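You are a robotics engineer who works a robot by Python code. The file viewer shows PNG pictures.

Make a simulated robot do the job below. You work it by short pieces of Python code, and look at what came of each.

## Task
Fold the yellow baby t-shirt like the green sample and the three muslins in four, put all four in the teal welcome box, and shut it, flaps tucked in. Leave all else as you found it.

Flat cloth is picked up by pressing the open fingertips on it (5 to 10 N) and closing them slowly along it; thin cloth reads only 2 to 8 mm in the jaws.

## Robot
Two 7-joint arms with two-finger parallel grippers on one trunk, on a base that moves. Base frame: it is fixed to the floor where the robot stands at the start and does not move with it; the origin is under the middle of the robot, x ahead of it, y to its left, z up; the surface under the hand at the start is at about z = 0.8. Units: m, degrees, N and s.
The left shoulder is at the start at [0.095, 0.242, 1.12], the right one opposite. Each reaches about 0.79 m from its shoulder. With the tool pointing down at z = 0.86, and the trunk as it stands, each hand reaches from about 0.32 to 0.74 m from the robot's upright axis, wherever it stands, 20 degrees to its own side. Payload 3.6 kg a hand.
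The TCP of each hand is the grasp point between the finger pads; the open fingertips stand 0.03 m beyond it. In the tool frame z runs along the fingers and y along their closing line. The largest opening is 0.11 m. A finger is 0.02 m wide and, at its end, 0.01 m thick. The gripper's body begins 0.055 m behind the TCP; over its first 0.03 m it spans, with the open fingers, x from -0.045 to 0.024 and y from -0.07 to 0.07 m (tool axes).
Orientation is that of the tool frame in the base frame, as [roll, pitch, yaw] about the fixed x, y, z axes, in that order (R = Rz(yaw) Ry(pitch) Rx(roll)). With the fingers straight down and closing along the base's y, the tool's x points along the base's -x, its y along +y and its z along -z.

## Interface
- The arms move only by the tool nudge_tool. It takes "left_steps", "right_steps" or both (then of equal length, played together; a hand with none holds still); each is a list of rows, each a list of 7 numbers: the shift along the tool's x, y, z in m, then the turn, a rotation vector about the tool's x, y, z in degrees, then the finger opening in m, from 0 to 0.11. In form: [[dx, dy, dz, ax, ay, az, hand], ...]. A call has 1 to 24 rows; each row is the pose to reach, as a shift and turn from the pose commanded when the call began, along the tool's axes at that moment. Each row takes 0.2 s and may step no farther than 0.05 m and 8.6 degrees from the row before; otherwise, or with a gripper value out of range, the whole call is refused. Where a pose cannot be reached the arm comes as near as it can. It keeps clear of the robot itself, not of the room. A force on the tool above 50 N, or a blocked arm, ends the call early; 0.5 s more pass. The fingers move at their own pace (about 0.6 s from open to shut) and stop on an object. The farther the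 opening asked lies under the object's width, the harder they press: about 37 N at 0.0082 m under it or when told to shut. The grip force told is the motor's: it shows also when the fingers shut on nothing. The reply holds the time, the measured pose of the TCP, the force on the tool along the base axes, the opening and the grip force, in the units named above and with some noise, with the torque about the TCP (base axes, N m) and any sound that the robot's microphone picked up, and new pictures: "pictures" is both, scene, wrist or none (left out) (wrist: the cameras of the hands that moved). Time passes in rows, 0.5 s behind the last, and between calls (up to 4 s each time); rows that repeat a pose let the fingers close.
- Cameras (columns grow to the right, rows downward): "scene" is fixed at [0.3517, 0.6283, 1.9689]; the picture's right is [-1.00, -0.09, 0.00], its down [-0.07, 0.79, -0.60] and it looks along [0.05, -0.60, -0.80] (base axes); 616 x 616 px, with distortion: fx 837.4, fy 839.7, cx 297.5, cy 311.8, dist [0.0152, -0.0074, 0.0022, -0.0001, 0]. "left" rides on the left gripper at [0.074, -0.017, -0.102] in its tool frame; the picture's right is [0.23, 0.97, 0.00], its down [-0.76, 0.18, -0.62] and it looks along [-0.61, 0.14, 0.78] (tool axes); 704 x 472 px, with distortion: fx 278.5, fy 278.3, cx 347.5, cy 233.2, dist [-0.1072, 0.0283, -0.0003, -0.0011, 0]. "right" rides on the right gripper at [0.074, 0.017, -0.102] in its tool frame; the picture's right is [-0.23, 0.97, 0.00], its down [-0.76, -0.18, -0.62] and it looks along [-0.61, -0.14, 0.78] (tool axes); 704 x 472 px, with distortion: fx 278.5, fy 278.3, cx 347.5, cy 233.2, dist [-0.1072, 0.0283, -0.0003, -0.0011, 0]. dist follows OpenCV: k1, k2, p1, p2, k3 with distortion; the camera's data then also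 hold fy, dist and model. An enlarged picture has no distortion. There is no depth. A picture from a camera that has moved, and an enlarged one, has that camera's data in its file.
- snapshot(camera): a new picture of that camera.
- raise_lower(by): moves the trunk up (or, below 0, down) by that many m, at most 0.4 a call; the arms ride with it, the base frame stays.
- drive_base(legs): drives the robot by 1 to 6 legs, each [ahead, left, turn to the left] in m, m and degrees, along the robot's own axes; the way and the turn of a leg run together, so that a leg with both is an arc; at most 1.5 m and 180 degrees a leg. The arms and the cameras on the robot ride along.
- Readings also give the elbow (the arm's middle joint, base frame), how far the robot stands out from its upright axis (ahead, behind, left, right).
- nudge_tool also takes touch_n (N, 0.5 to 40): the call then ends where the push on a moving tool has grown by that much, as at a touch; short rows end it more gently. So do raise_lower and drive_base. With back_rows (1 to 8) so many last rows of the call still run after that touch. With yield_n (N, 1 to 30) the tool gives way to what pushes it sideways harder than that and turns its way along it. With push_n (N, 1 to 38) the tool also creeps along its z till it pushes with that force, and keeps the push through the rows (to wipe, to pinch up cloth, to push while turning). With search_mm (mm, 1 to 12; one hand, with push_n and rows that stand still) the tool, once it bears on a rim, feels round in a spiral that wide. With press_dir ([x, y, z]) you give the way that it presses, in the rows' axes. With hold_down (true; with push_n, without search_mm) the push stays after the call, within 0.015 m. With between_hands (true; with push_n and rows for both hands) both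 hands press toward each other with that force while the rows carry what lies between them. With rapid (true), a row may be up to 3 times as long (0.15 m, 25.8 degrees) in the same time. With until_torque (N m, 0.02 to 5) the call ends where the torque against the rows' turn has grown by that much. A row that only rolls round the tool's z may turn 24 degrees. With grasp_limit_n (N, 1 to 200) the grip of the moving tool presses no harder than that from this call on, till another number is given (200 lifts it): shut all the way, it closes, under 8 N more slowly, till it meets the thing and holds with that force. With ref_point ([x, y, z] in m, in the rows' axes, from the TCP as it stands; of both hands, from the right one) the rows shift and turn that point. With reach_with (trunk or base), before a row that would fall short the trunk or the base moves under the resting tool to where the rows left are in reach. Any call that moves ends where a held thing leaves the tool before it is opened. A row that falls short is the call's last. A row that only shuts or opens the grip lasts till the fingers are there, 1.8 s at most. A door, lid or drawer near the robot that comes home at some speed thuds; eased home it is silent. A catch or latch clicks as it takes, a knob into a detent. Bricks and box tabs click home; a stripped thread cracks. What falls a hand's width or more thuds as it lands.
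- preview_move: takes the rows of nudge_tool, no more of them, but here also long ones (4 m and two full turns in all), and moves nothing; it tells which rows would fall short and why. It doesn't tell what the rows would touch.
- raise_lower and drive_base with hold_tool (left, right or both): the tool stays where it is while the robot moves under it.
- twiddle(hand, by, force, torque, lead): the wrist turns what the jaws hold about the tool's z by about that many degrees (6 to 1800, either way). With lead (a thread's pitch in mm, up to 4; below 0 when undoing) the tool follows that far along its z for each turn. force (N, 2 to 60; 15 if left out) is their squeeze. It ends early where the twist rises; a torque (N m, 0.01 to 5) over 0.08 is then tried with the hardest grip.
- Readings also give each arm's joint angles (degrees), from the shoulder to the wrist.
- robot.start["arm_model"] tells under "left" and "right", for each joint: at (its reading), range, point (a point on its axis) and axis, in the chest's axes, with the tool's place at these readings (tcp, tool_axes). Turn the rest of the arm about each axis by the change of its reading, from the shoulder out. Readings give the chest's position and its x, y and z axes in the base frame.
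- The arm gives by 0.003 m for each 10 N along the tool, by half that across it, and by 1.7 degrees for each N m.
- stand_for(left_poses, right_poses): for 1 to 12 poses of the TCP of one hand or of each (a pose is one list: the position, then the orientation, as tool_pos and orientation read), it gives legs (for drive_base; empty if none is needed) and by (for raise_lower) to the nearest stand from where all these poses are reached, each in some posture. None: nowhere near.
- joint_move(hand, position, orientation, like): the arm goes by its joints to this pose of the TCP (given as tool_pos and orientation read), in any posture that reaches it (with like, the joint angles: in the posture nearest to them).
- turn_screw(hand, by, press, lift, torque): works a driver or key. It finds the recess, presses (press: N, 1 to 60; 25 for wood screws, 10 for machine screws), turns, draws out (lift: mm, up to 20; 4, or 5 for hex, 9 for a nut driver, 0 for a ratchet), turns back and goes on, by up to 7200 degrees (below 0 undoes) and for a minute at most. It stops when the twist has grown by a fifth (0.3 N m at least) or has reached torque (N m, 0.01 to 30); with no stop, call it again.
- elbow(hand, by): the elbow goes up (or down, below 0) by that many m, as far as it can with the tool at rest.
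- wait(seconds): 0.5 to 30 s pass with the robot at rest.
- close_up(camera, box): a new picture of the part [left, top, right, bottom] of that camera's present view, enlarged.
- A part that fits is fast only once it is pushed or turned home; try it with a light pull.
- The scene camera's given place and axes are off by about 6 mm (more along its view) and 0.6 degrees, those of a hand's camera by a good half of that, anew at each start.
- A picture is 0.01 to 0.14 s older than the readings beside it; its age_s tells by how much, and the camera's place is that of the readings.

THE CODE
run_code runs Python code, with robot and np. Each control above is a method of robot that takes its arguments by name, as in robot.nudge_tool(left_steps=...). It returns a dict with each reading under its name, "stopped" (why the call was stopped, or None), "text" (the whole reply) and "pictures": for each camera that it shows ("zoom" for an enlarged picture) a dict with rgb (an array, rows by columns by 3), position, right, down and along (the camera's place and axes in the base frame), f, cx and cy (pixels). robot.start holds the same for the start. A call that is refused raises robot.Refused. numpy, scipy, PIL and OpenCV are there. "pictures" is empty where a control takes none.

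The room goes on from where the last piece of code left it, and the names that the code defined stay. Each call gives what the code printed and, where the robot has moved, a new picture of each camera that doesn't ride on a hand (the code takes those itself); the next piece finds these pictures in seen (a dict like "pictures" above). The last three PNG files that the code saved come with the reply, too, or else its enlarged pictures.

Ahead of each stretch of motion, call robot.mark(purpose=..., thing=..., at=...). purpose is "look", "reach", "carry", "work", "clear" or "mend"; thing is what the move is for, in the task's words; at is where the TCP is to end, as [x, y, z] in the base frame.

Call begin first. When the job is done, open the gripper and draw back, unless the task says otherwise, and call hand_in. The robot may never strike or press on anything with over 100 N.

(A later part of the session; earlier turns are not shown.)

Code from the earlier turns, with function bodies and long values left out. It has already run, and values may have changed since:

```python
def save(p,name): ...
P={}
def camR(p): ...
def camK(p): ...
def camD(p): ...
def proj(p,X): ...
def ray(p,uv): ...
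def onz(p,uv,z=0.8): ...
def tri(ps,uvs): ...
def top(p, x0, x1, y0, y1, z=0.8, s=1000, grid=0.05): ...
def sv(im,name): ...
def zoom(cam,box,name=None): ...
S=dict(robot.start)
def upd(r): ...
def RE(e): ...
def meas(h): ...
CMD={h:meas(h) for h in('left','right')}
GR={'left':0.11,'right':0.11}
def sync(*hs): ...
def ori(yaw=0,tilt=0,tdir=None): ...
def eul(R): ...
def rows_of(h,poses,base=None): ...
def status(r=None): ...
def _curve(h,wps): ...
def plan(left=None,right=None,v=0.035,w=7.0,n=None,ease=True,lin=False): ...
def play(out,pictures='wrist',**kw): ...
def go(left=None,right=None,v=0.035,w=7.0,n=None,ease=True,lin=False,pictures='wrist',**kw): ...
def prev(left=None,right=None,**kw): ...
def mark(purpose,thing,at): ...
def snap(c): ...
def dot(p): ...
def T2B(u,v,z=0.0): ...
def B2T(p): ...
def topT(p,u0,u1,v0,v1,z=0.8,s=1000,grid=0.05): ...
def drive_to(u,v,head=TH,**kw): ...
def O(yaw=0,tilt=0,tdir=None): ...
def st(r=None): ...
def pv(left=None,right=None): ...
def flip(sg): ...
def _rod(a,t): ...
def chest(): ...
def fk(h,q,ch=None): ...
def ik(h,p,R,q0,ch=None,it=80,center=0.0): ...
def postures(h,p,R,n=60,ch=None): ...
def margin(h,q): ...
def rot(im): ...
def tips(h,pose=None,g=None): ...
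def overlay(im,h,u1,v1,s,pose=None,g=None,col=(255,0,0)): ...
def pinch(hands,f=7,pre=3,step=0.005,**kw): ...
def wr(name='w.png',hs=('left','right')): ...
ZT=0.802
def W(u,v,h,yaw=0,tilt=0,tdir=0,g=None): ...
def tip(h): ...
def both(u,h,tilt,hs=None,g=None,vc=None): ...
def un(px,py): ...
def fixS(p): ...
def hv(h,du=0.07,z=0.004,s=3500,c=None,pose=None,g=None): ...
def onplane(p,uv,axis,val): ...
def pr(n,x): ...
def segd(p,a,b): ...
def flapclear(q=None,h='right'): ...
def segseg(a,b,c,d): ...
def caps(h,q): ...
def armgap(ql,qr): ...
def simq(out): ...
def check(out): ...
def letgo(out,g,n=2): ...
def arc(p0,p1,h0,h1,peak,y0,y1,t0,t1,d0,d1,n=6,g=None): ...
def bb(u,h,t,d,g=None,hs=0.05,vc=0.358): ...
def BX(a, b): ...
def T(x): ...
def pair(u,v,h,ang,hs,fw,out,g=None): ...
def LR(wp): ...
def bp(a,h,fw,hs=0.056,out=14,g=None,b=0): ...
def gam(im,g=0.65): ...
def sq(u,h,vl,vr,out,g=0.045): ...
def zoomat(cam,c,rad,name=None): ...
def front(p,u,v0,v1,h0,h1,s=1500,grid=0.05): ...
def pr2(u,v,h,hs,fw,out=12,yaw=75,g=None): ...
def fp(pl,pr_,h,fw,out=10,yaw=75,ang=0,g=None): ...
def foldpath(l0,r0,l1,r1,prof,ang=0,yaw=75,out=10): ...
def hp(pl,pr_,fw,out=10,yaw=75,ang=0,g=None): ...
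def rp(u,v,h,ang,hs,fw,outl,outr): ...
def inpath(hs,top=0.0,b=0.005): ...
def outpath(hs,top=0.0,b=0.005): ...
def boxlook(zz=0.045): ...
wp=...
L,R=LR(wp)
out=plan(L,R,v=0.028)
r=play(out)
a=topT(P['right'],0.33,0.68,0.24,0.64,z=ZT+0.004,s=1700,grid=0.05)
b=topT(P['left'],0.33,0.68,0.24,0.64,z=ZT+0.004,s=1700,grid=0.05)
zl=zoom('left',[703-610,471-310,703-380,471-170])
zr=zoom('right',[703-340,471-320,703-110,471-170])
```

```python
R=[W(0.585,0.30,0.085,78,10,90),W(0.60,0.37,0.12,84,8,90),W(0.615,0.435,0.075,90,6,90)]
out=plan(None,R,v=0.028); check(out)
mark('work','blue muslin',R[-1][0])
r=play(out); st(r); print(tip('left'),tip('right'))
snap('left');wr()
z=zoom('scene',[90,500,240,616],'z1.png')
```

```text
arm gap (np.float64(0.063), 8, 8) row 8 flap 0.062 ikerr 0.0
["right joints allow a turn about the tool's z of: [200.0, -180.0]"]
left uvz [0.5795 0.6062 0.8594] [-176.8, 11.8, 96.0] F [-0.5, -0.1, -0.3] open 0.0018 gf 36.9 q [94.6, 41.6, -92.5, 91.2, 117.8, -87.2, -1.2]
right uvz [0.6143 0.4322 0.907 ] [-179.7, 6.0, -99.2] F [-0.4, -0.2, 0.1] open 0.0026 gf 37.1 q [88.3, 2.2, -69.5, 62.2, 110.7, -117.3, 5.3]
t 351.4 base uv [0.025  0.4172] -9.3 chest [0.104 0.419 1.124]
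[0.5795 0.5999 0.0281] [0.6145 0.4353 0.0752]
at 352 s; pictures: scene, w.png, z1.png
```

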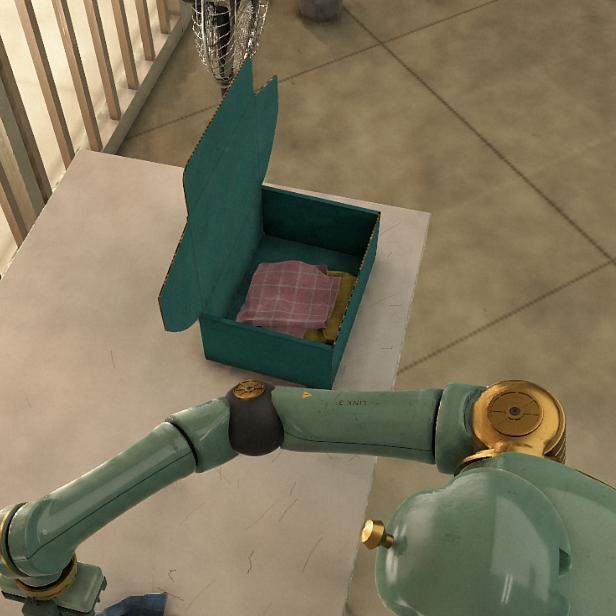

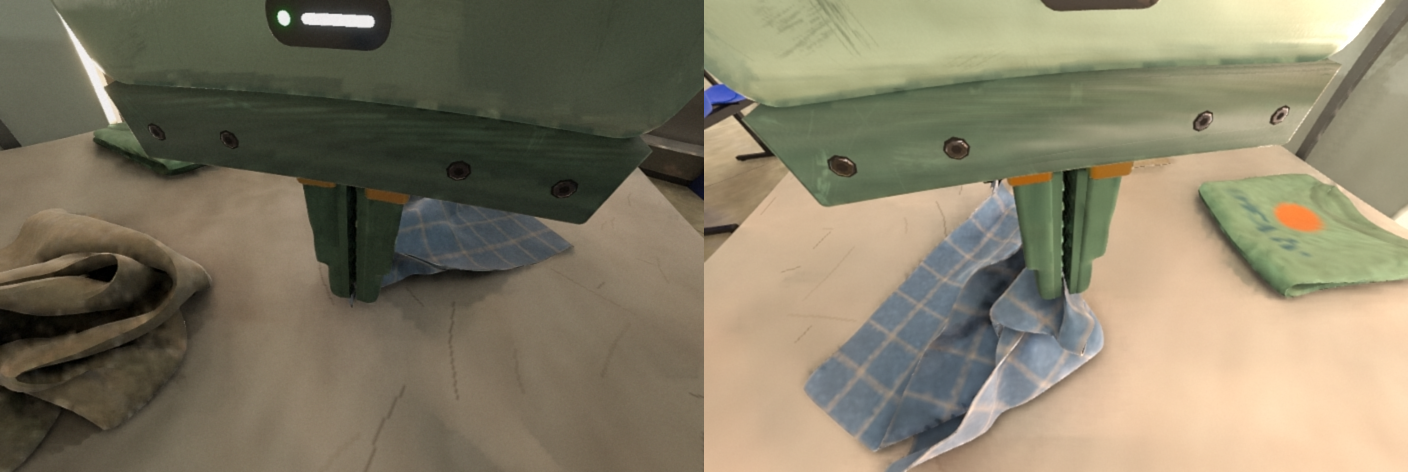

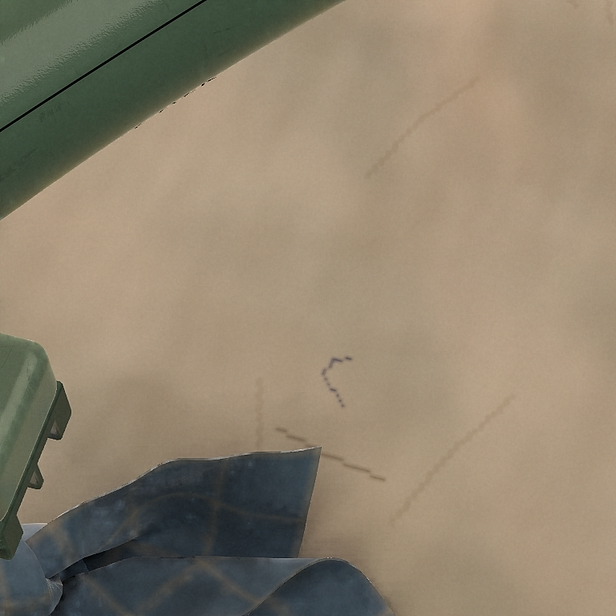

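```python
a=topT(P['right'],0.38,0.68,0.32,0.64,z=ZT+0.004,s=2100,grid=0.05)
b=topT(P['left'],0.38,0.68,0.32,0.64,z=ZT+0.004,s=2100,grid=0.05)
sv(gam(np.hstack([b,a])),'t2.png')
zr=zoom('right',[703-330,0,703-80,471-170]);zl=zoom('left',[703-600,471-310,703-370,471-170])
sv(gam(np.hstack([rot(zl['rgb'])[:470],rot(zr['rgb'])[:470]])),'z2.png')
X,e=tri([P['left'],P['right']],[un(574,250),un(803-704,390)]); print(T(X),e)
```

```text
[ 0.43   0.436 -0.001] [0.0028, 0.0028]
at 352 s; pictures: t2.png, z2.png
```

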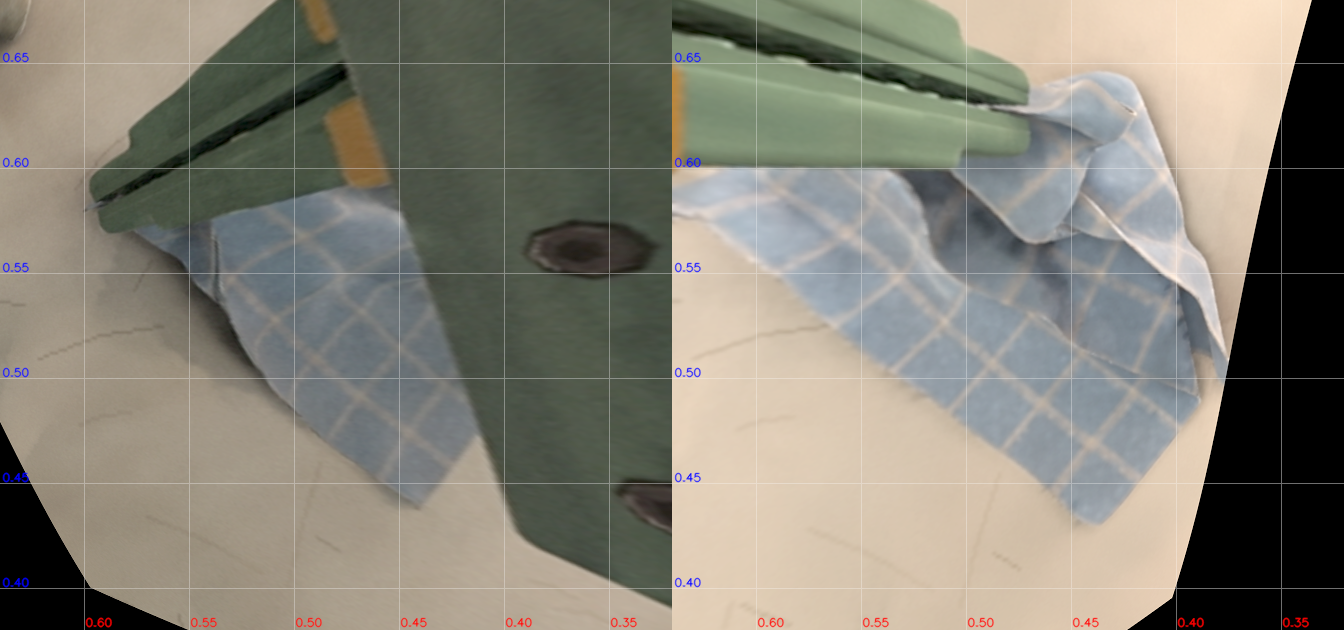

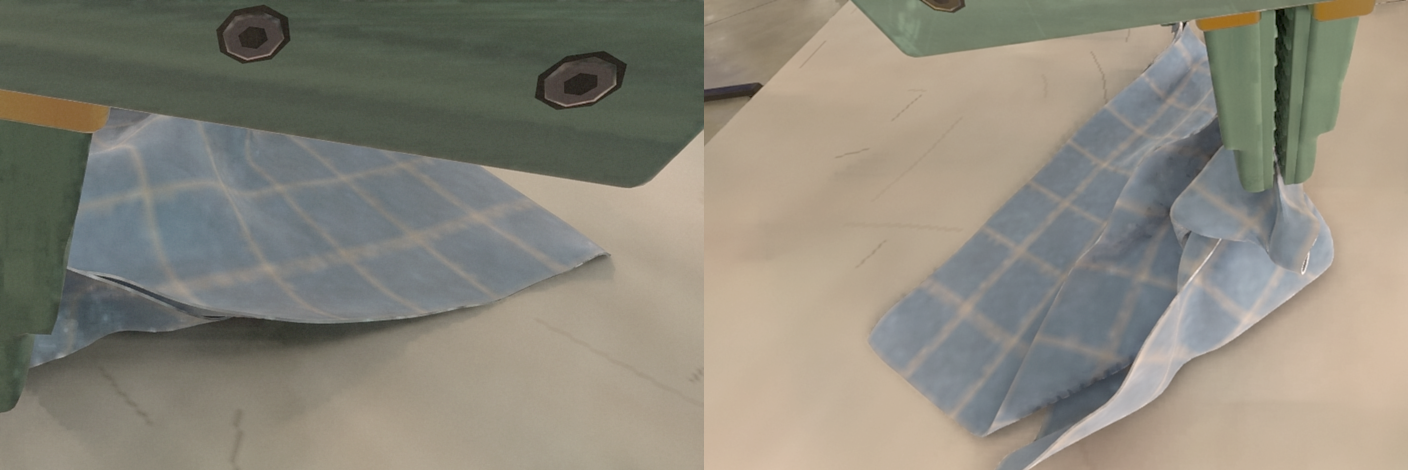

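```python
R=[W(0.60,0.43,0.095,91,4,90,g=0.031),W(0.51,0.436,0.085,94,0,0,g=0.031),W(0.461,0.439,0.03,96,0,0,g=0.031)]
out=letgo(plan(None,R,v=0.032),0.025,2); check(out)
mark('reach','blue muslin',R[-1][0])
r=play(out); st(r); print(tip('left'),tip('right'))
snap('left');wr()
sv(gam(hv('right',0.06,s=5000)),'t1.png')
```

```text
arm gap (np.float64(0.064), 8, 8) row 0 flap 0.131 ikerr 0.0
["right joints allow a turn about the tool's z of: [150.0, -220.0]"]
left uvz [0.5799 0.6064 0.8589] [-176.8, 11.8, 96.0] F [-0.5, 0.1, -0.4] open 0.0018 gf 37.1 q [94.5, 41.5, -92.5, 90.9, 117.7, -87.1, -1.4]
right uvz [0.4603 0.438  0.8624] [-179.7, 0.1, -93.3] F [-0.3, 0.3, 0.1] open 0.0315 gf 0.1 q [84.0, 9.9, -82.7, 100.1, 113.3, -119.4, 32.6]
t 354.2 base uv [0.025  0.4172] -9.3 chest [0.104 0.419 1.124]
[0.5799 0.6    0.0276] [0.4604 0.4381 0.0304]
at 354 s; pictures: scene, w.png, t1.png
```

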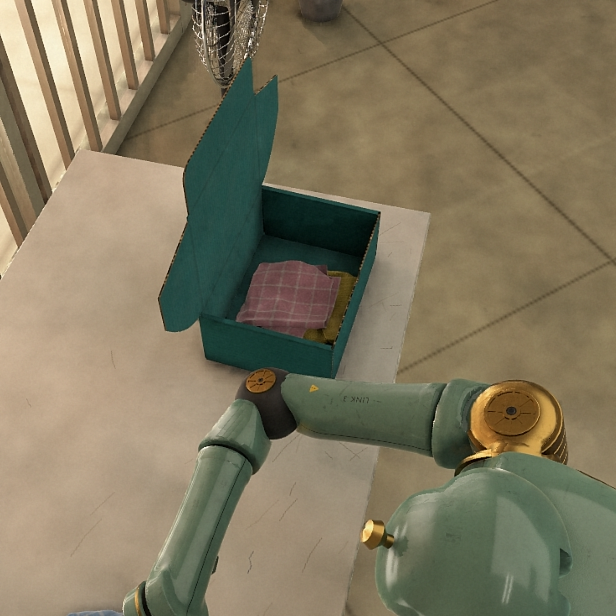

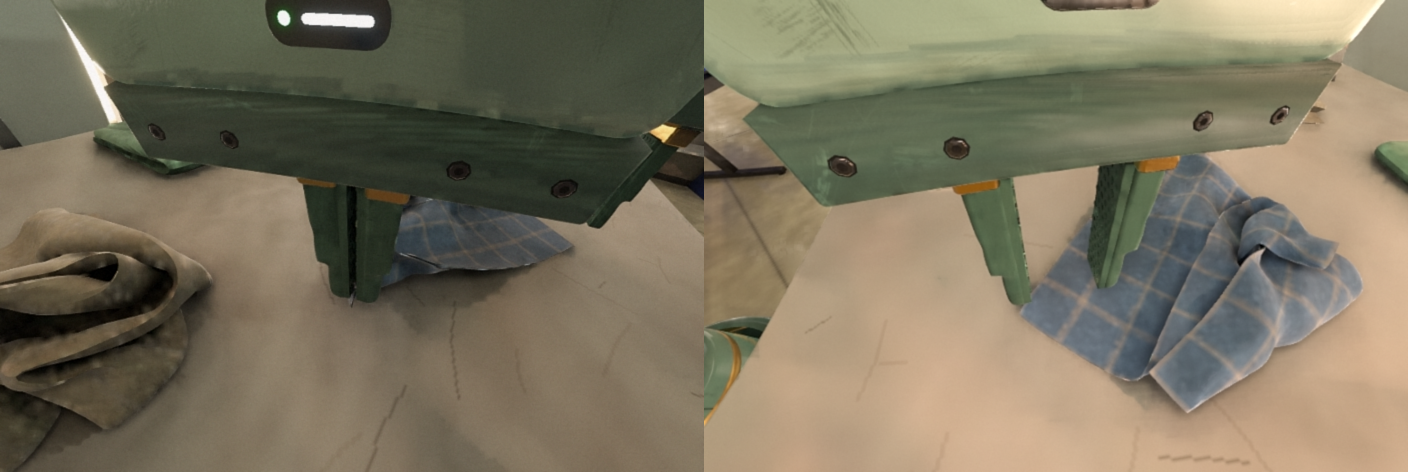

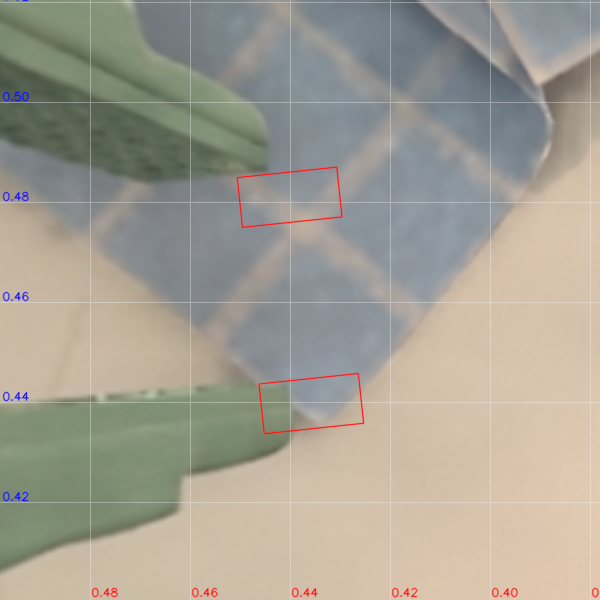

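```python
R=[W(0.464,0.436,0.016,96,g=0.028),W(0.4645,0.4352,0.007,96,g=0.028)]
mark('reach','blue muslin',R[-1][0])
r=go(right=R,v=0.015)
print(tip('right'),S['right_wrist_force'])
r=pinch(['right'],f=8,pre=4,step=0.004)
st(r); print(tip('right'))
snap('left'); wr()
```

```text
[0.4644 0.4346 0.0077] [-0.3, 0.1, 0.1]
["right joints allow a turn about the tool's z of: [150.0, -220.0]"]
left uvz [0.5796 0.6063 0.8591] [-176.8, 11.8, 96.0] F [-0.3, 0.2, -0.3] open 0.0018 gf 36.3 q [94.5, 41.6, -92.5, 90.9, 117.7, -87.2, -1.4]
right uvz [0.4643 0.4354 0.8348] [-179.8, 0.2, -93.1] F [0.0, -0.3, 8.4] open 0.0 gf 29.0 q [79.4, 10.2, -82.0, 98.2, 108.2, -118.6, 29.1]
t 359.3 base uv [0.025  0.4172] -9.3 chest [0.104 0.418 1.124]
[0.4644 0.4355 0.0028]
at 359 s; pictures: scene, w.png
```

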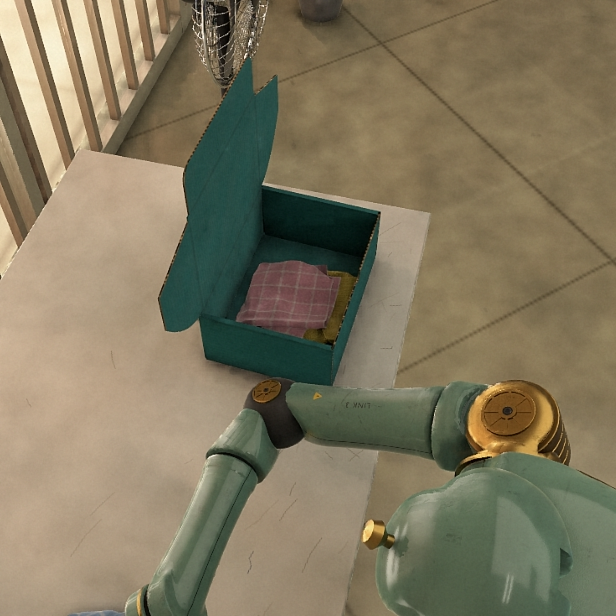

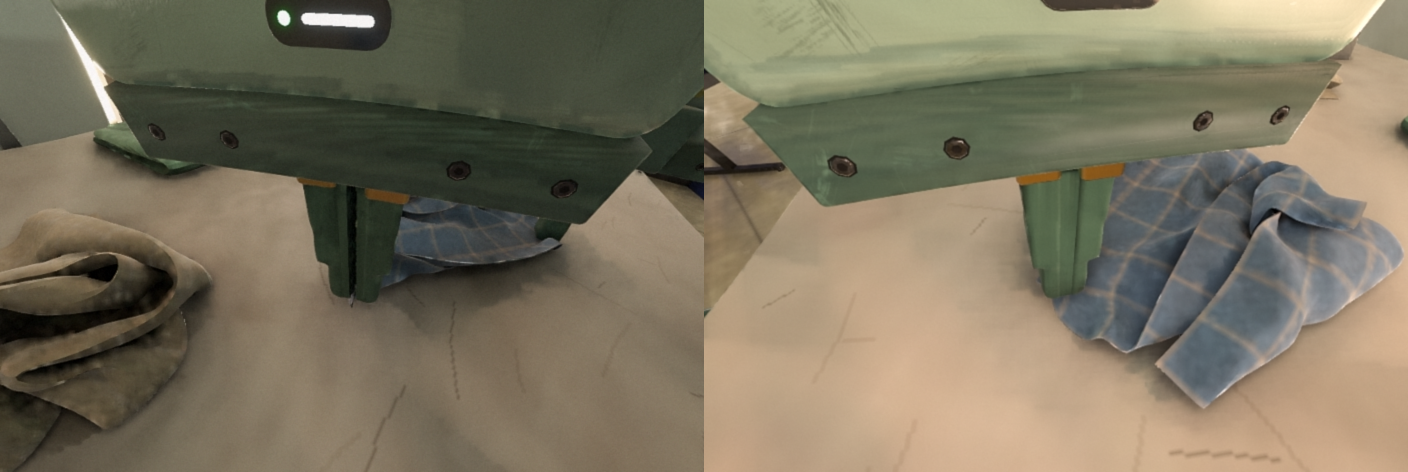

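```python
print(r['text'])
zr=zoom('right',[703-480,471-380,703-280,471-230]);zl=zoom('left',[703-600,471-300,703-450,471-190])
sv(gam(np.hstack([rot(zl['rgb'])[:470],rot(zr['rgb'])[:470]])),'z2.png')
```

```text
t: 359.3
left_tool_pos: [0.67, 0.5047, 0.8591]
left_orientation: [-176.8, 11.8, 96.0]
left_wrist_force: [-0.3, 0.2, -0.3]
left_mean force: [-0.45, 0.0, -0.32]
left_moment: [-0.03, -0.07, -0.04]
left_opening: 0.0018
left_grip_force: 36.3
left_joint angles: [94.5, 41.6, -92.5, 90.9, 117.7, -87.2, -1.4]
left_elbow: [0.5051, 0.7741, 1.0849]
right_tool_pos: [0.5286, 0.3546, 0.8348]
right_orientation: [-179.8, 0.2, -93.1]
right_wrist_force: [0.0, -0.3, 8.4]
right_mean force: [-0.74, -0.37, 7.15]
right_moment: [0.0, -0.06, 0.01]
right_opening: 0.0
right_grip_force: 29.0
right_joint angles: [79.4, 10.2, -82.0, 98.2, 108.2, -118.6, 29.1]
right_elbow: [0.431, 0.0821, 1.0031]
right joints allow a turn about the tool's z of: [150.0, -220.0]
trunk travel left (down, up): [-0.237, 0.526]
robot x, y, heading: [0.0921, 0.4077, -9.3]
stands out: [0.61, 0.31, 0.5, 0.32]
chest position: [0.17, 0.3962, 1.1239]
chest axes: [[0.965, -0.1575, -0.2098], [0.1611, 0.9869, 0.0], [0.2071, -0.0338, 0.9777]]
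at 359 s; pictures: z2.png
```

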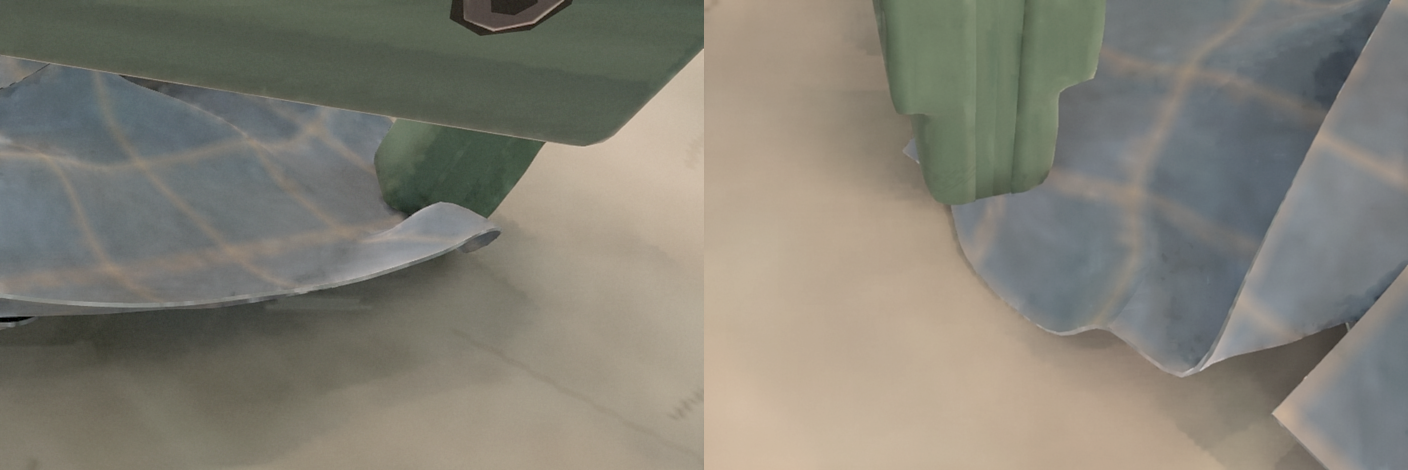

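```python
R=[W(0.467,0.436,0.018,96,g=0.004),W(0.476,0.437,0.028,96,0.5,186,g=0.034)]
mark('mend','blue muslin',R[-1][0])
r=go(right=R,v=0.01,n=4); print(tip('right'),S['right_orientation'],S['right_moment'])
snap('left'); wr()
zr=zoomat('right',(0.475,0.44,0.004),0.055)
sv(gam(overlay(topT(zr,0.42,0.54,0.38,0.50,z=ZT+0.004,s=5000,grid=0.02),'right',0.54,0.50,5000)),'t1.png')
```

```text
[0.4761 0.4361 0.025 ] [179.3, -0.2, -93.4] [-0.02, -0.07, 0.0]
at 361 s; pictures: scene, w.png, t1.png
```

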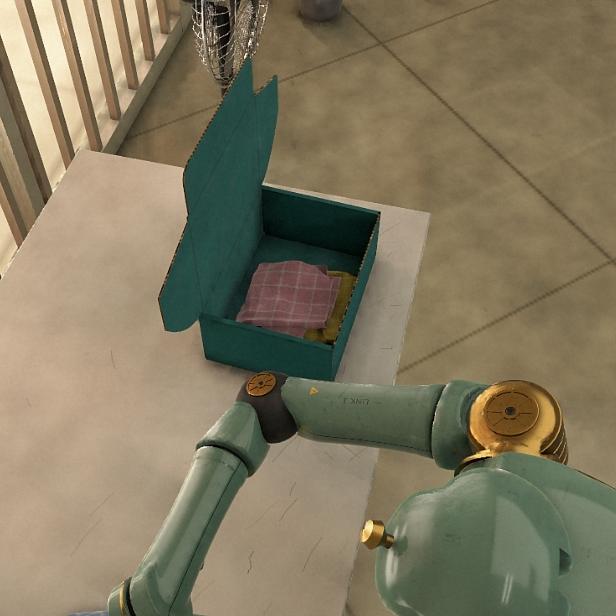

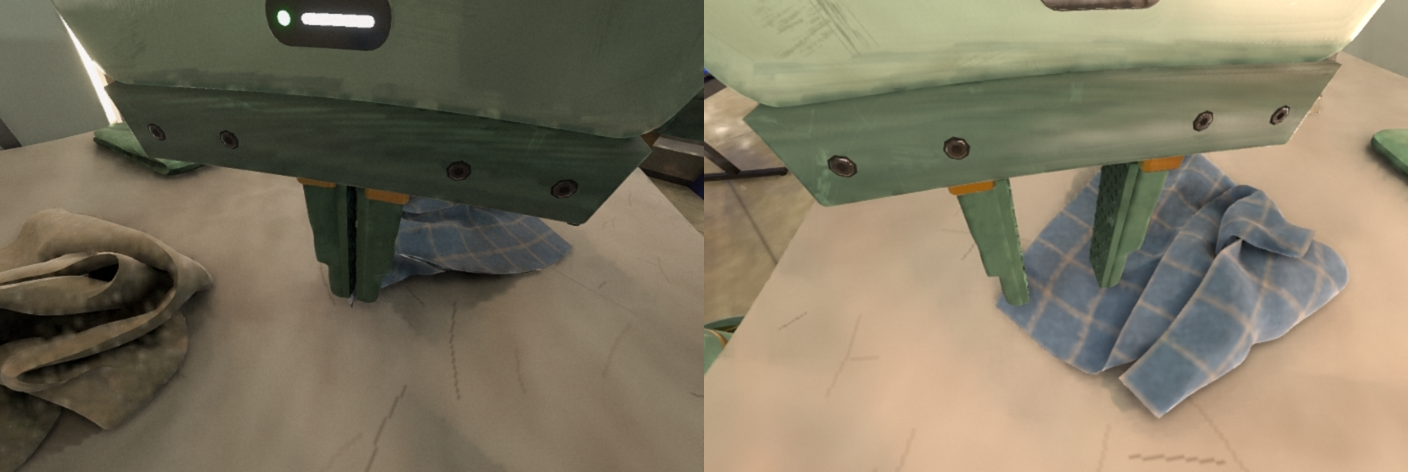

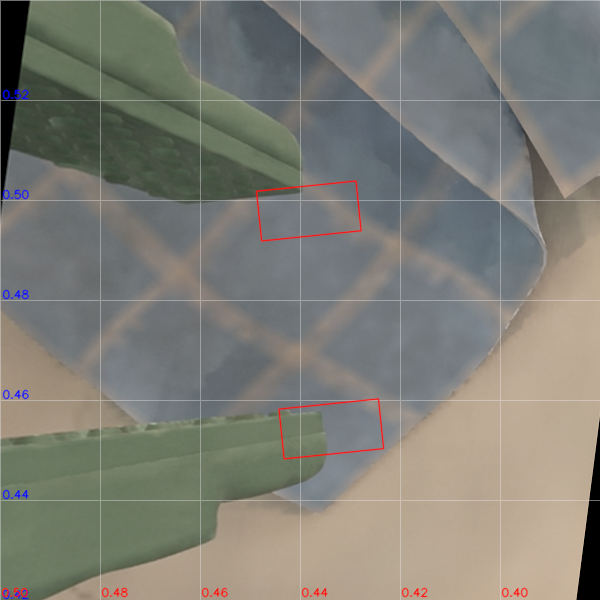

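```python
def press(hands,f=8,n=5):
    m0={h:np.array(S[h+'_moment']) for h in hands}; f0={h:np.array(S[h+'_wrist_force']) for h in hands}
    r=upd(robot.nudge_tool(**{h+'_steps':[[0,0,0,0,0,0,GR[h]]]*n for h in hands},push_n=f,hold_down=True,pictures='none'))
    res={}
    for h in hands:
        p,R=meas(h); dm=R.inv().apply(np.array(S[h+'_moment'])-m0[h]); df=R.inv().apply(np.array(S[h+'_wrist_force'])-f0[h])
        # contact at (x,y,0.03): mx=y*fz-0.03*fy
        y=(dm[0]+0.03*df[1])/df[2]; res[h]=y/(S[h+'_opening']/2+0.005)
        print(h,'dF',np.round(df,1),'dM',np.round(dm,3),'centre of push y',round(y,4),'share',round(res[h],2),S[h+'_orientation'],tip(h))
    sync(*hands); return res
R=[W(0.470,0.438,0.015,96,0.4,186,g=0.031),W(0.4675,0.439,0.007,96,0.4,186,g=0.031)]
mark('mend','blue muslin',R[-1][0])
r=go(right=R,v=0.015); print(S['right_moment'],S['right_wrist_force'],S['right_orientation'])
res=press(['right'],8)
print(S['right_moment'],S['right_wrist_force'])
```

```text
[-0.02, -0.06, 0.0] [-0.4, 0.1, -0.1] [179.3, -0.2, -93.4]
right dF [ 1.6 -0.3 -8.6] dM [ 0.1   -0.006  0.01 ] centre of push y -0.0104 share -0.51 [179.6, -0.1, -93.4] [0.4675 0.4385 0.0026]
[-0.02, -0.16, -0.01] [-0.1, -1.5, 8.5]
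at 363 s; pictures: scene
```

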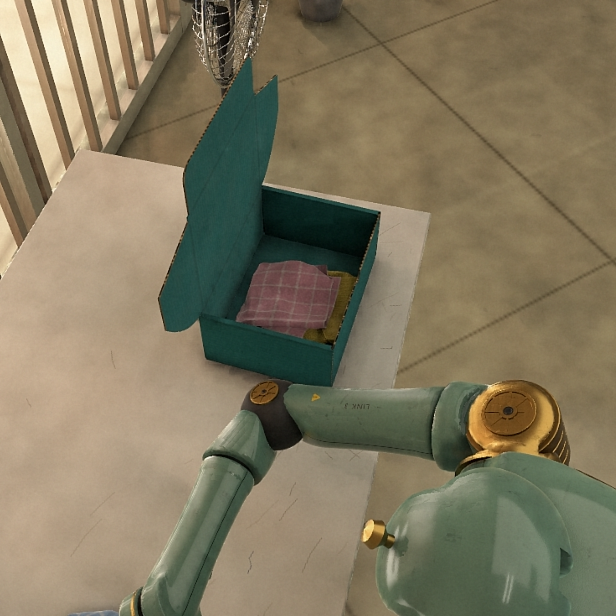

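```python
def pinch2(ax,f=8,pre=1,step=0.004,**kw):
    hands=list(ax); g0=max(GR[h] for h in hands); n=int(np.ceil(g0/step)); a={}
    for h in hands:
        gs=[GR[h]]*pre+list(np.linspace(GR[h],0,n+1)[1:])+[0.0]
        a[h+'_steps']=[[0,0,0,float(ax[h]),0,0,float(g)] for g in gs]
    r=upd(robot.nudge_tool(**a,push_n=f,pictures='wrist',**kw))
    for h in hands: GR[h]=0.0
    sync(*hands); return r
r=pinch2({'right':0.22},f=9); st(r); print(tip('right'),S['right_moment'])
snap('left'); wr()
```

```text
["right joints allow a turn about the tool's z of: [150.0, -210.0]"]
left uvz [0.5794 0.6064 0.8593] [-176.9, 11.8, 96.0] F [-0.5, 0.0, -0.3] open 0.0018 gf 37.5 q [94.5, 41.6, -92.5, 91.0, 117.7, -87.2, -1.4]
right uvz [0.4672 0.4391 0.8347] [179.9, 0.0, -93.2] F [-1.7, -0.1, 11.2] open 0.0013 gf 37.0 q [80.2, 9.3, -82.7, 96.6, 108.6, -117.9, 28.5]
t 366.4 base uv [0.025  0.4172] -9.3 chest [0.104 0.419 1.124]
[0.4671 0.4391 0.0027] [0.07, 0.04, 0.03]
at 367 s; pictures: scene, w.png
```

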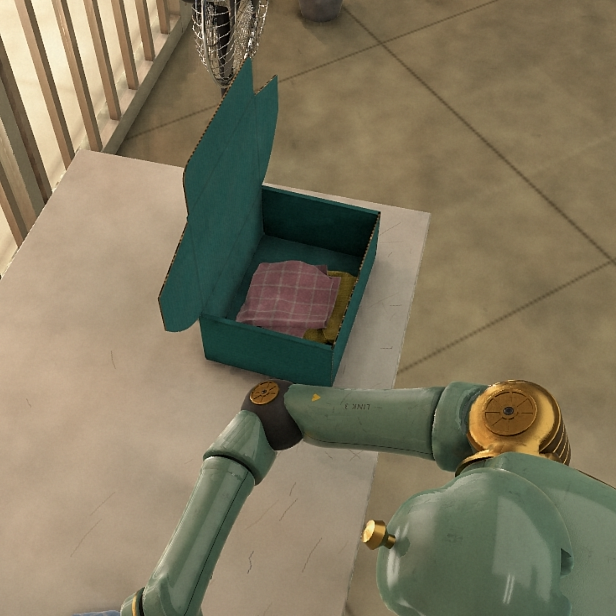

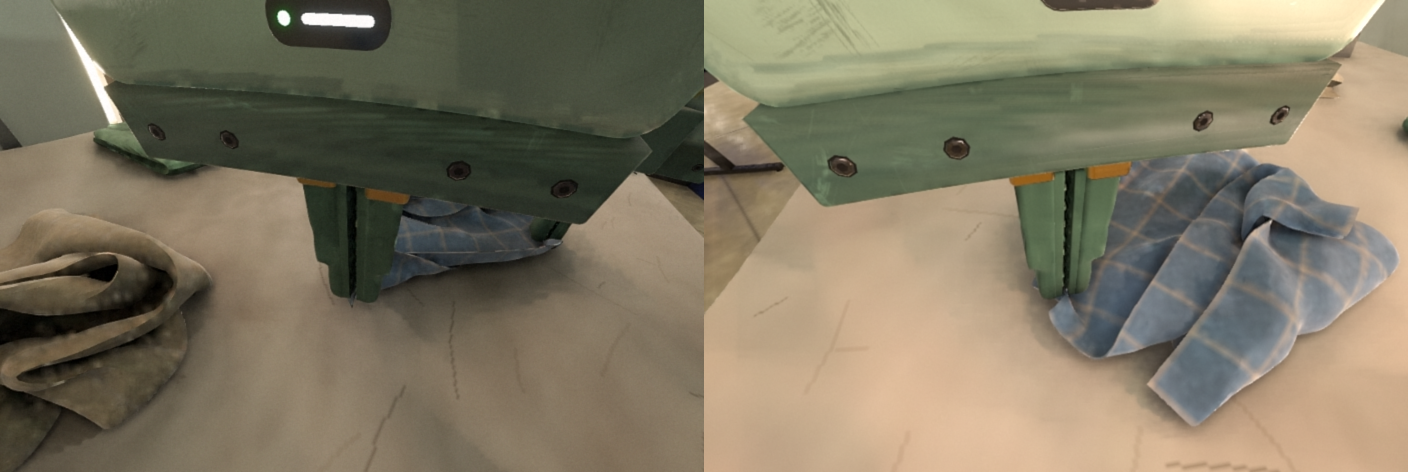

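```python
f=pr2(0.46,0.41,0.365,0.1275,10)
L=[W(0.555,0.59,0.10,-75,12,-85),W(0.50,0.555,0.24,-75,13,-65),f[0]]
R=[W(0.465,0.415,0.075,93,2,90),W(0.46,0.325,0.23,82,9,65),f[1]]
out=plan(L,R,v=0.032); check(out)
mark('carry','blue muslin',f[0][0])
r=play(out); st(r); print(tip('left'),tip('right'))
wr(); z=zoom('scene',[60,380,380,616],'z1.png')
```

```text
arm gap (np.float64(0.076), 5, 8) row 0 flap 0.113 ikerr 0.0
["left joints allow a turn about the tool's z of: [230.0, -160.0]", "right joints allow a turn about the tool's z of: [160.0, -230.0]"]
left uvz [0.4544 0.5411 1.196 ] [173.7, 14.8, 95.1] F [-2.0, -7.6, -0.7] open 0.0018 gf 37.3 q [140.4, 39.8, -86.7, 107.4, 157.9, -111.2, 34.5]
right uvz [0.4546 0.2782 1.1929] [-173.6, 14.5, -113.6] F [0.9, 7.9, 0.3] open 0.0013 gf 37.5 q [127.8, 40.9, -71.0, 108.7, 160.0, -126.1, 46.1]
t 370.0 base uv [0.025  0.4172] -9.3 chest [0.104 0.418 1.124]
[0.4595 0.5346 0.3652] [0.4597 0.2846 0.362 ]
at 371 s; pictures: scene, w.png, z1.png
```

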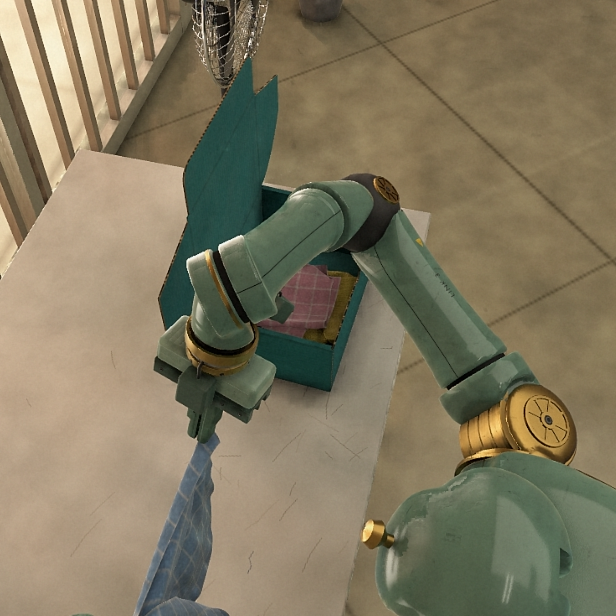

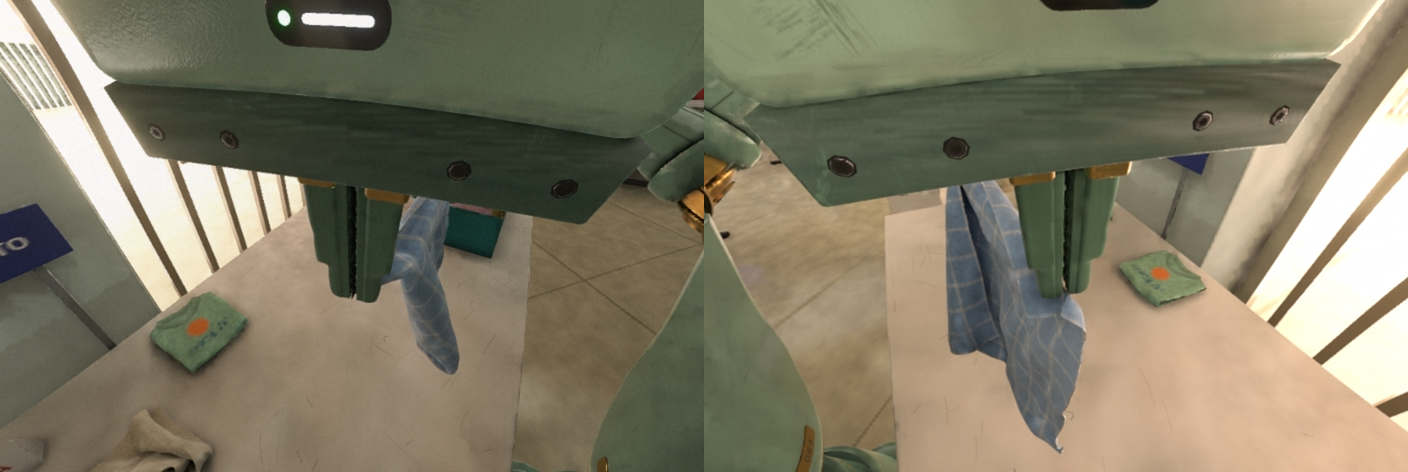

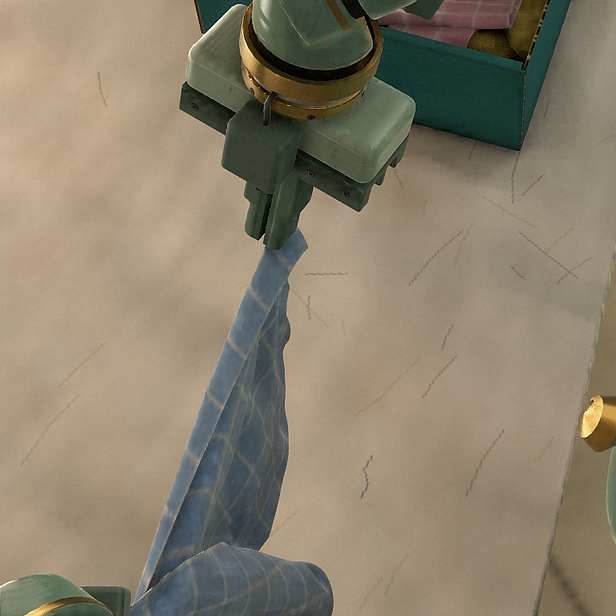

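```python
zl=zoom('left',[703-520,471-385,703-290,471-175]); zr=zoom('right',[703-440,471-460,703-180,471-170])
sv(gam(np.hstack([rot(zl['rgb'])[:470],rot(zr['rgb'])[:470]])),'z2.png')
z=zoom('scene',[110,520,240,616],'z1.png')
```

```text
at 372 s; pictures: z2.png, z1.png
```

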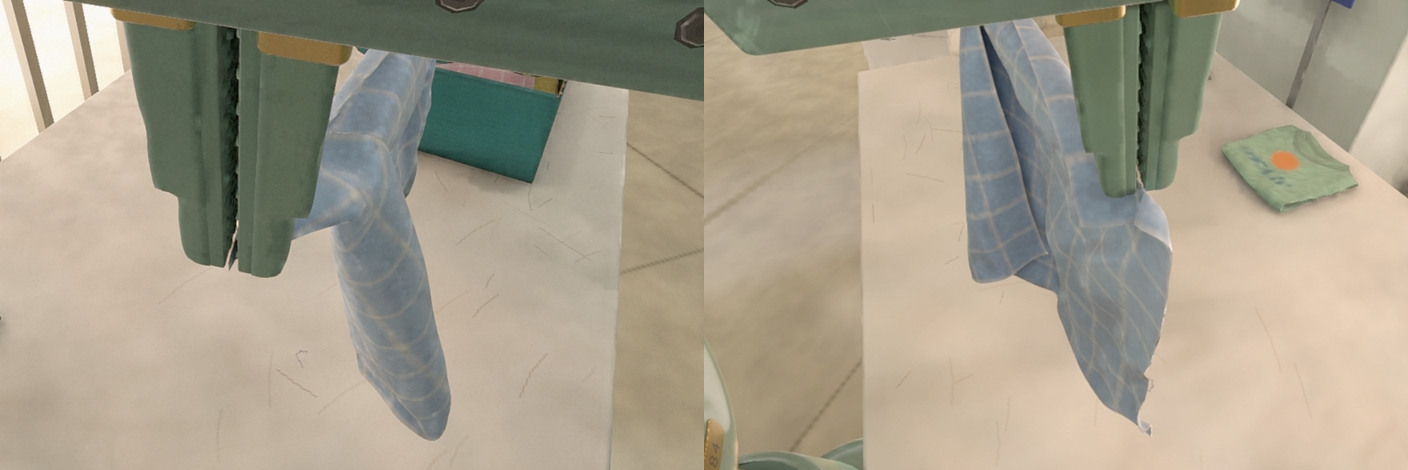

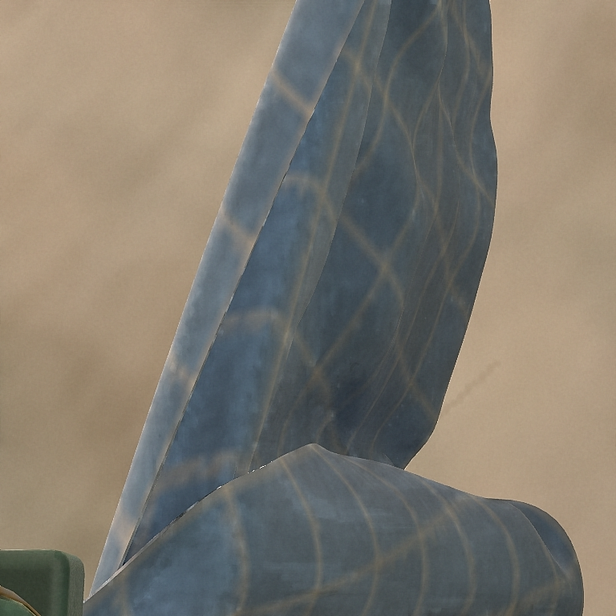

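```python
tl,td=np.hypot(10,12),np.degrees(np.arctan2(-12,10))
L=[W(0.46,0.505,0.372,-105,12,-55),W(0.46,0.485,0.375,-155,10,-55),W(0.46,0.49,0.375,-205,10,-55),W(0.46,0.525,0.368,-250,12,-55)]
out=plan(L,None,v=0.03,w=8); check(out); prev(L,None,v=0.03,w=8)
```

```text
arm gap (np.float64(0.091), 5, 8) row 10 flap 0.187 ikerr 0.0045
23 rows: every row is in reach
at 372 s; pictures: scene
```

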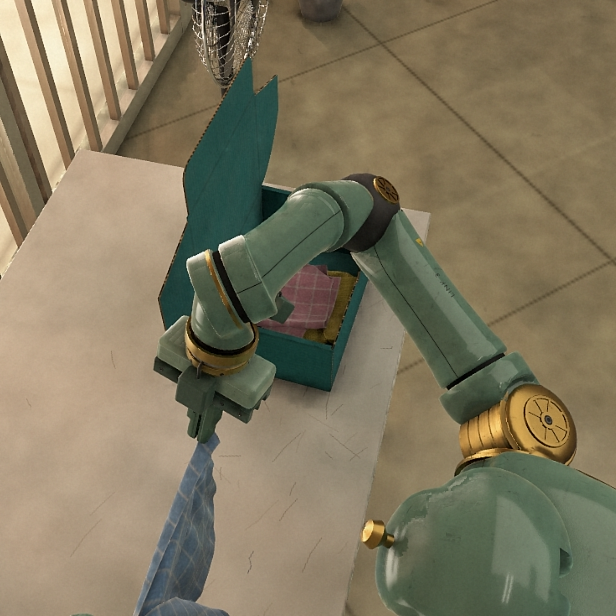

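```python
def pr3(u,v,h,hs,fw,yl,yr=75,out=12,g=None):
    return [W(u,v+sg*hs,h,y,np.hypot(fw,out),np.degrees(np.arctan2(-sg*out,fw)),g) for sg,y in((1,yl),(-1,yr))]
VM=0.412
seq=[pr3(0.46,VM,0.335,0.133,10,-250),pr3(0.41,VM,0.305,0.133,2,-250),pr3(0.435,VM,0.272,0.133,0,-250),pr3(0.545,VM,0.18,0.133,-5,-250),pr3(0.66,VM,0.085,0.133,-10,-250),pr3(0.68,VM,0.075,0.133,-10,-250),
 pr3(0.56,VM,0.128,0.133,10,-250),pr3(0.48,VM,0.098,0.133,22,-250),pr3(0.41,VM,0.016,0.133,30,-250)]
L2,R2=LR(seq)
pv(L+L2,[(CMD['right'][0],CMD['right'][1],0.0)]*4+[(p,R,0.0) for p,R,g in R2]) if False else None
LL=[(p,R,0.0) for p,R,g in L+L2]; RR=[(CMD['right'][0],CMD['right'][1],0.0)]*4+[(p,R,0.0) for p,R,g in R2]
r=pv(LL,RR)
print(robot.start['arm_model']['left'])
res=simq(plan(L+L2,[(CMD['right'][0],CMD['right'][1],None)]*4+R2))
for q,e in res[::4]: print(np.round(q['left']),round(e,4))
```

```text
left hand would fall short: row 10, 13 (row 10: joint 7 at its end (1 is at the shoulder); short by 0.017 m and 0.0 degrees; the last pose is in reach with the trunk moved by 0.05 m; with reach_with the robot looks for a place from which the rows are in reach)
right hand would fall short: row 13 (row 13: joint 4 at its end (1 is at the shoulder); short by 0.05 m and 4.0 degrees; the last pose is in reach with the trunk moved by 0.05 m; with reach_with the robot looks for a place from which the rows are in reach)
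{'at': [118.58, 49.08, -86.78, 125.01, 147.99, -119.22, 117.48], 'range': [[-66.0, 170.0], [-23.0, 147.0], [-147.0, 147.0], [2.0, 144.0], [-164.0, 164.0], [-164.0, 164.0], [-172.0, 172.0]], 'point': [[0.0193, 0.1736, 0.0002], [0.0193, 0.2417, 0.0002], [0.0731, 0.3124, 0.0295], [0.2172, 0.4583, 0.11], [0.2591, 0.3761, 0.1388], [0.2964, 0.1863, 0.1694], [0.3083, 0.1865, 0.1157]], 'axis': [[0.0, -1.0, 0.0], [-0.4789, 0.0, 0.8778], [-0.575, -0.7556, -0.3138], [0.5155, -0.0368, -0.8561], [-0.1904, 0.9692, -0.1563], [-0.8572, 0.4, 0.3243], [-0.2163, -0.0047, 0.9763]], 'slides': [False, False, False, False, False, False, False], 'tcp': [0.3375, 0.1872, -0.0161], 'tool_axes': [[-0.9763, 0.0036, -0.2163], [0.0025, 1.0, 0.0053], [0.2163, 0.0047, -0.9763]]}
[ 140.   39.  -86.  106.  158. -113.   32.] 0.0001
[ 136.   31.  -81.  101.  162. -121.   12.] 0.0
[ 132.   27.  -76.   98.  163. -127.  -10.] 0.0018
[ 134.   26.  -79.   97.  163. -125.  -40.] 0.0038
[ 135.   27.  -79.   97.  163. -125.  -69.] 0.0041
[ 134.   28.  -79.   98.  163. -125.  -96.] 0.0021
[ 131.   33.  -75.  102.  163. -128. -123.] 0.001
[ 117.   43.  -71.  119.  157. -120. -126.] 0.0
[ 101.   36.  -72.   98.  143. -122. -143.] 0.0
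[  92.   20.  -68.   60.  131. -124. -167.] 0.0001
[  70.   12.  -30.   80.  120. -160. -141.] 0.0
[  51.   27.  -35.  133.  113. -155. -122.] 0.0001
[  12.   20.  -31.  143.   57. -132. -160.] 0.0443
at 372 s; pictures: scene
```

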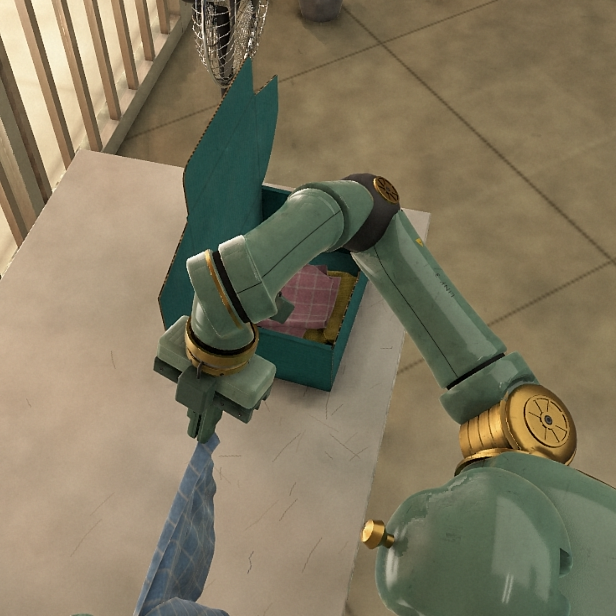

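```python
L=[W(0.46,0.505,0.368,-105,12,-55),W(0.46,0.485,0.366,-150,9,-55),W(0.46,0.49,0.365,-195,9,-55),W(0.46,0.525,0.362,-235,12,-55)]
out=plan(L,None,v=0.03,w=8)
mark('mend','blue muslin',L[-1][0])
r=play(out); st(r); print(tip('left'),tip('right'))
snap('right');wr(); z=zoom('scene',[60,380,380,616],'z1.png')
```

```text
["left joints allow a turn about the tool's z of: [60.0, -310.0]"]
left uvz [0.4568 0.529  1.1933] [179.9, -11.9, -64.1] F [-0.6, -0.7, -0.8] open 0.0018 gf 37.1 q [125.2, 32.9, -68.4, 103.7, 163.9, -133.7, -105.5]
right uvz [0.4554 0.2768 1.1923] [-173.4, 14.0, -113.6] F [-0.3, 1.1, 0.0] open 0.0013 gf 36.9 q [127.9, 40.8, -71.4, 108.5, 160.1, -126.5, 46.1]
t 377.2 base uv [0.025  0.4172] -9.3 chest [0.104 0.418 1.124]
[0.4603 0.5239 0.3619] [0.4606 0.283  0.3614]
at 378 s; pictures: scene, w.png, z1.png
```

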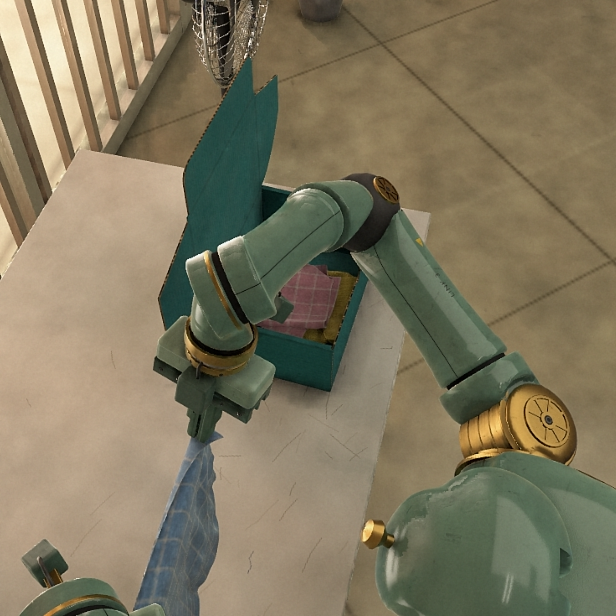

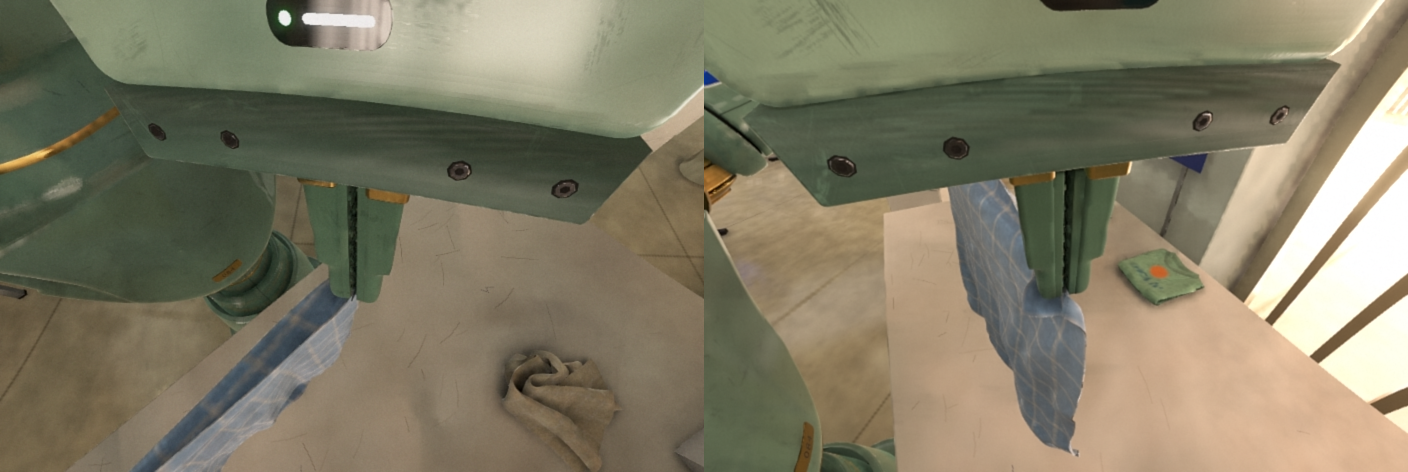

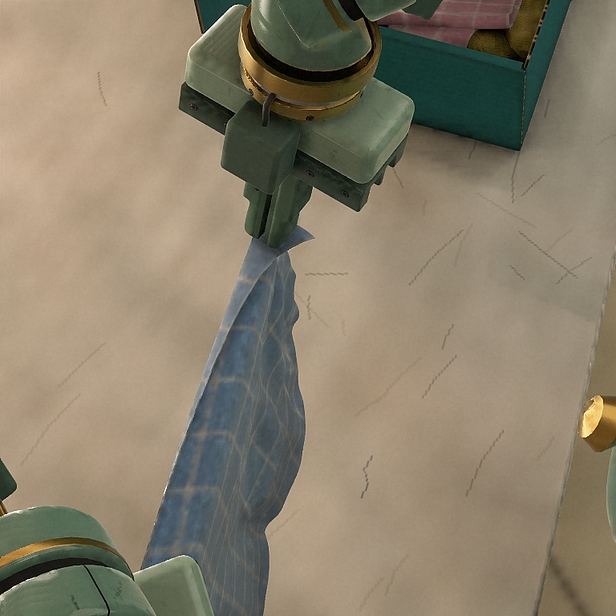

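```python
zl=zoom('left',[703-420,0,703-120,471-250]); zr=zoom('right',[703-440,471-465,703-180,471-170])
sv(gam(np.hstack([rot(zl['rgb'])[:470],rot(zr['rgb'])[:470]])),'z2.png')
for px in [(1075-704,456),(1025-704,420),(985-704,325),(968-704,300)]:
    d=ray(P['right'],un(*px))[0]; o=P['right']['position']; ob=B2T(o); db=B2T(o+d)-ob
    t=(0.06+ZT-ob[2])/db[2]; print(px,np.round(ob+t*db,3))
```

```text
(371, 456) [0.489 0.26  0.862]
(321, 420) [0.451 0.327 0.862]
(281, 325) [0.45  0.499 0.862]
(264, 300) [0.438 0.567 0.862]
at 379 s; pictures: z2.png
```

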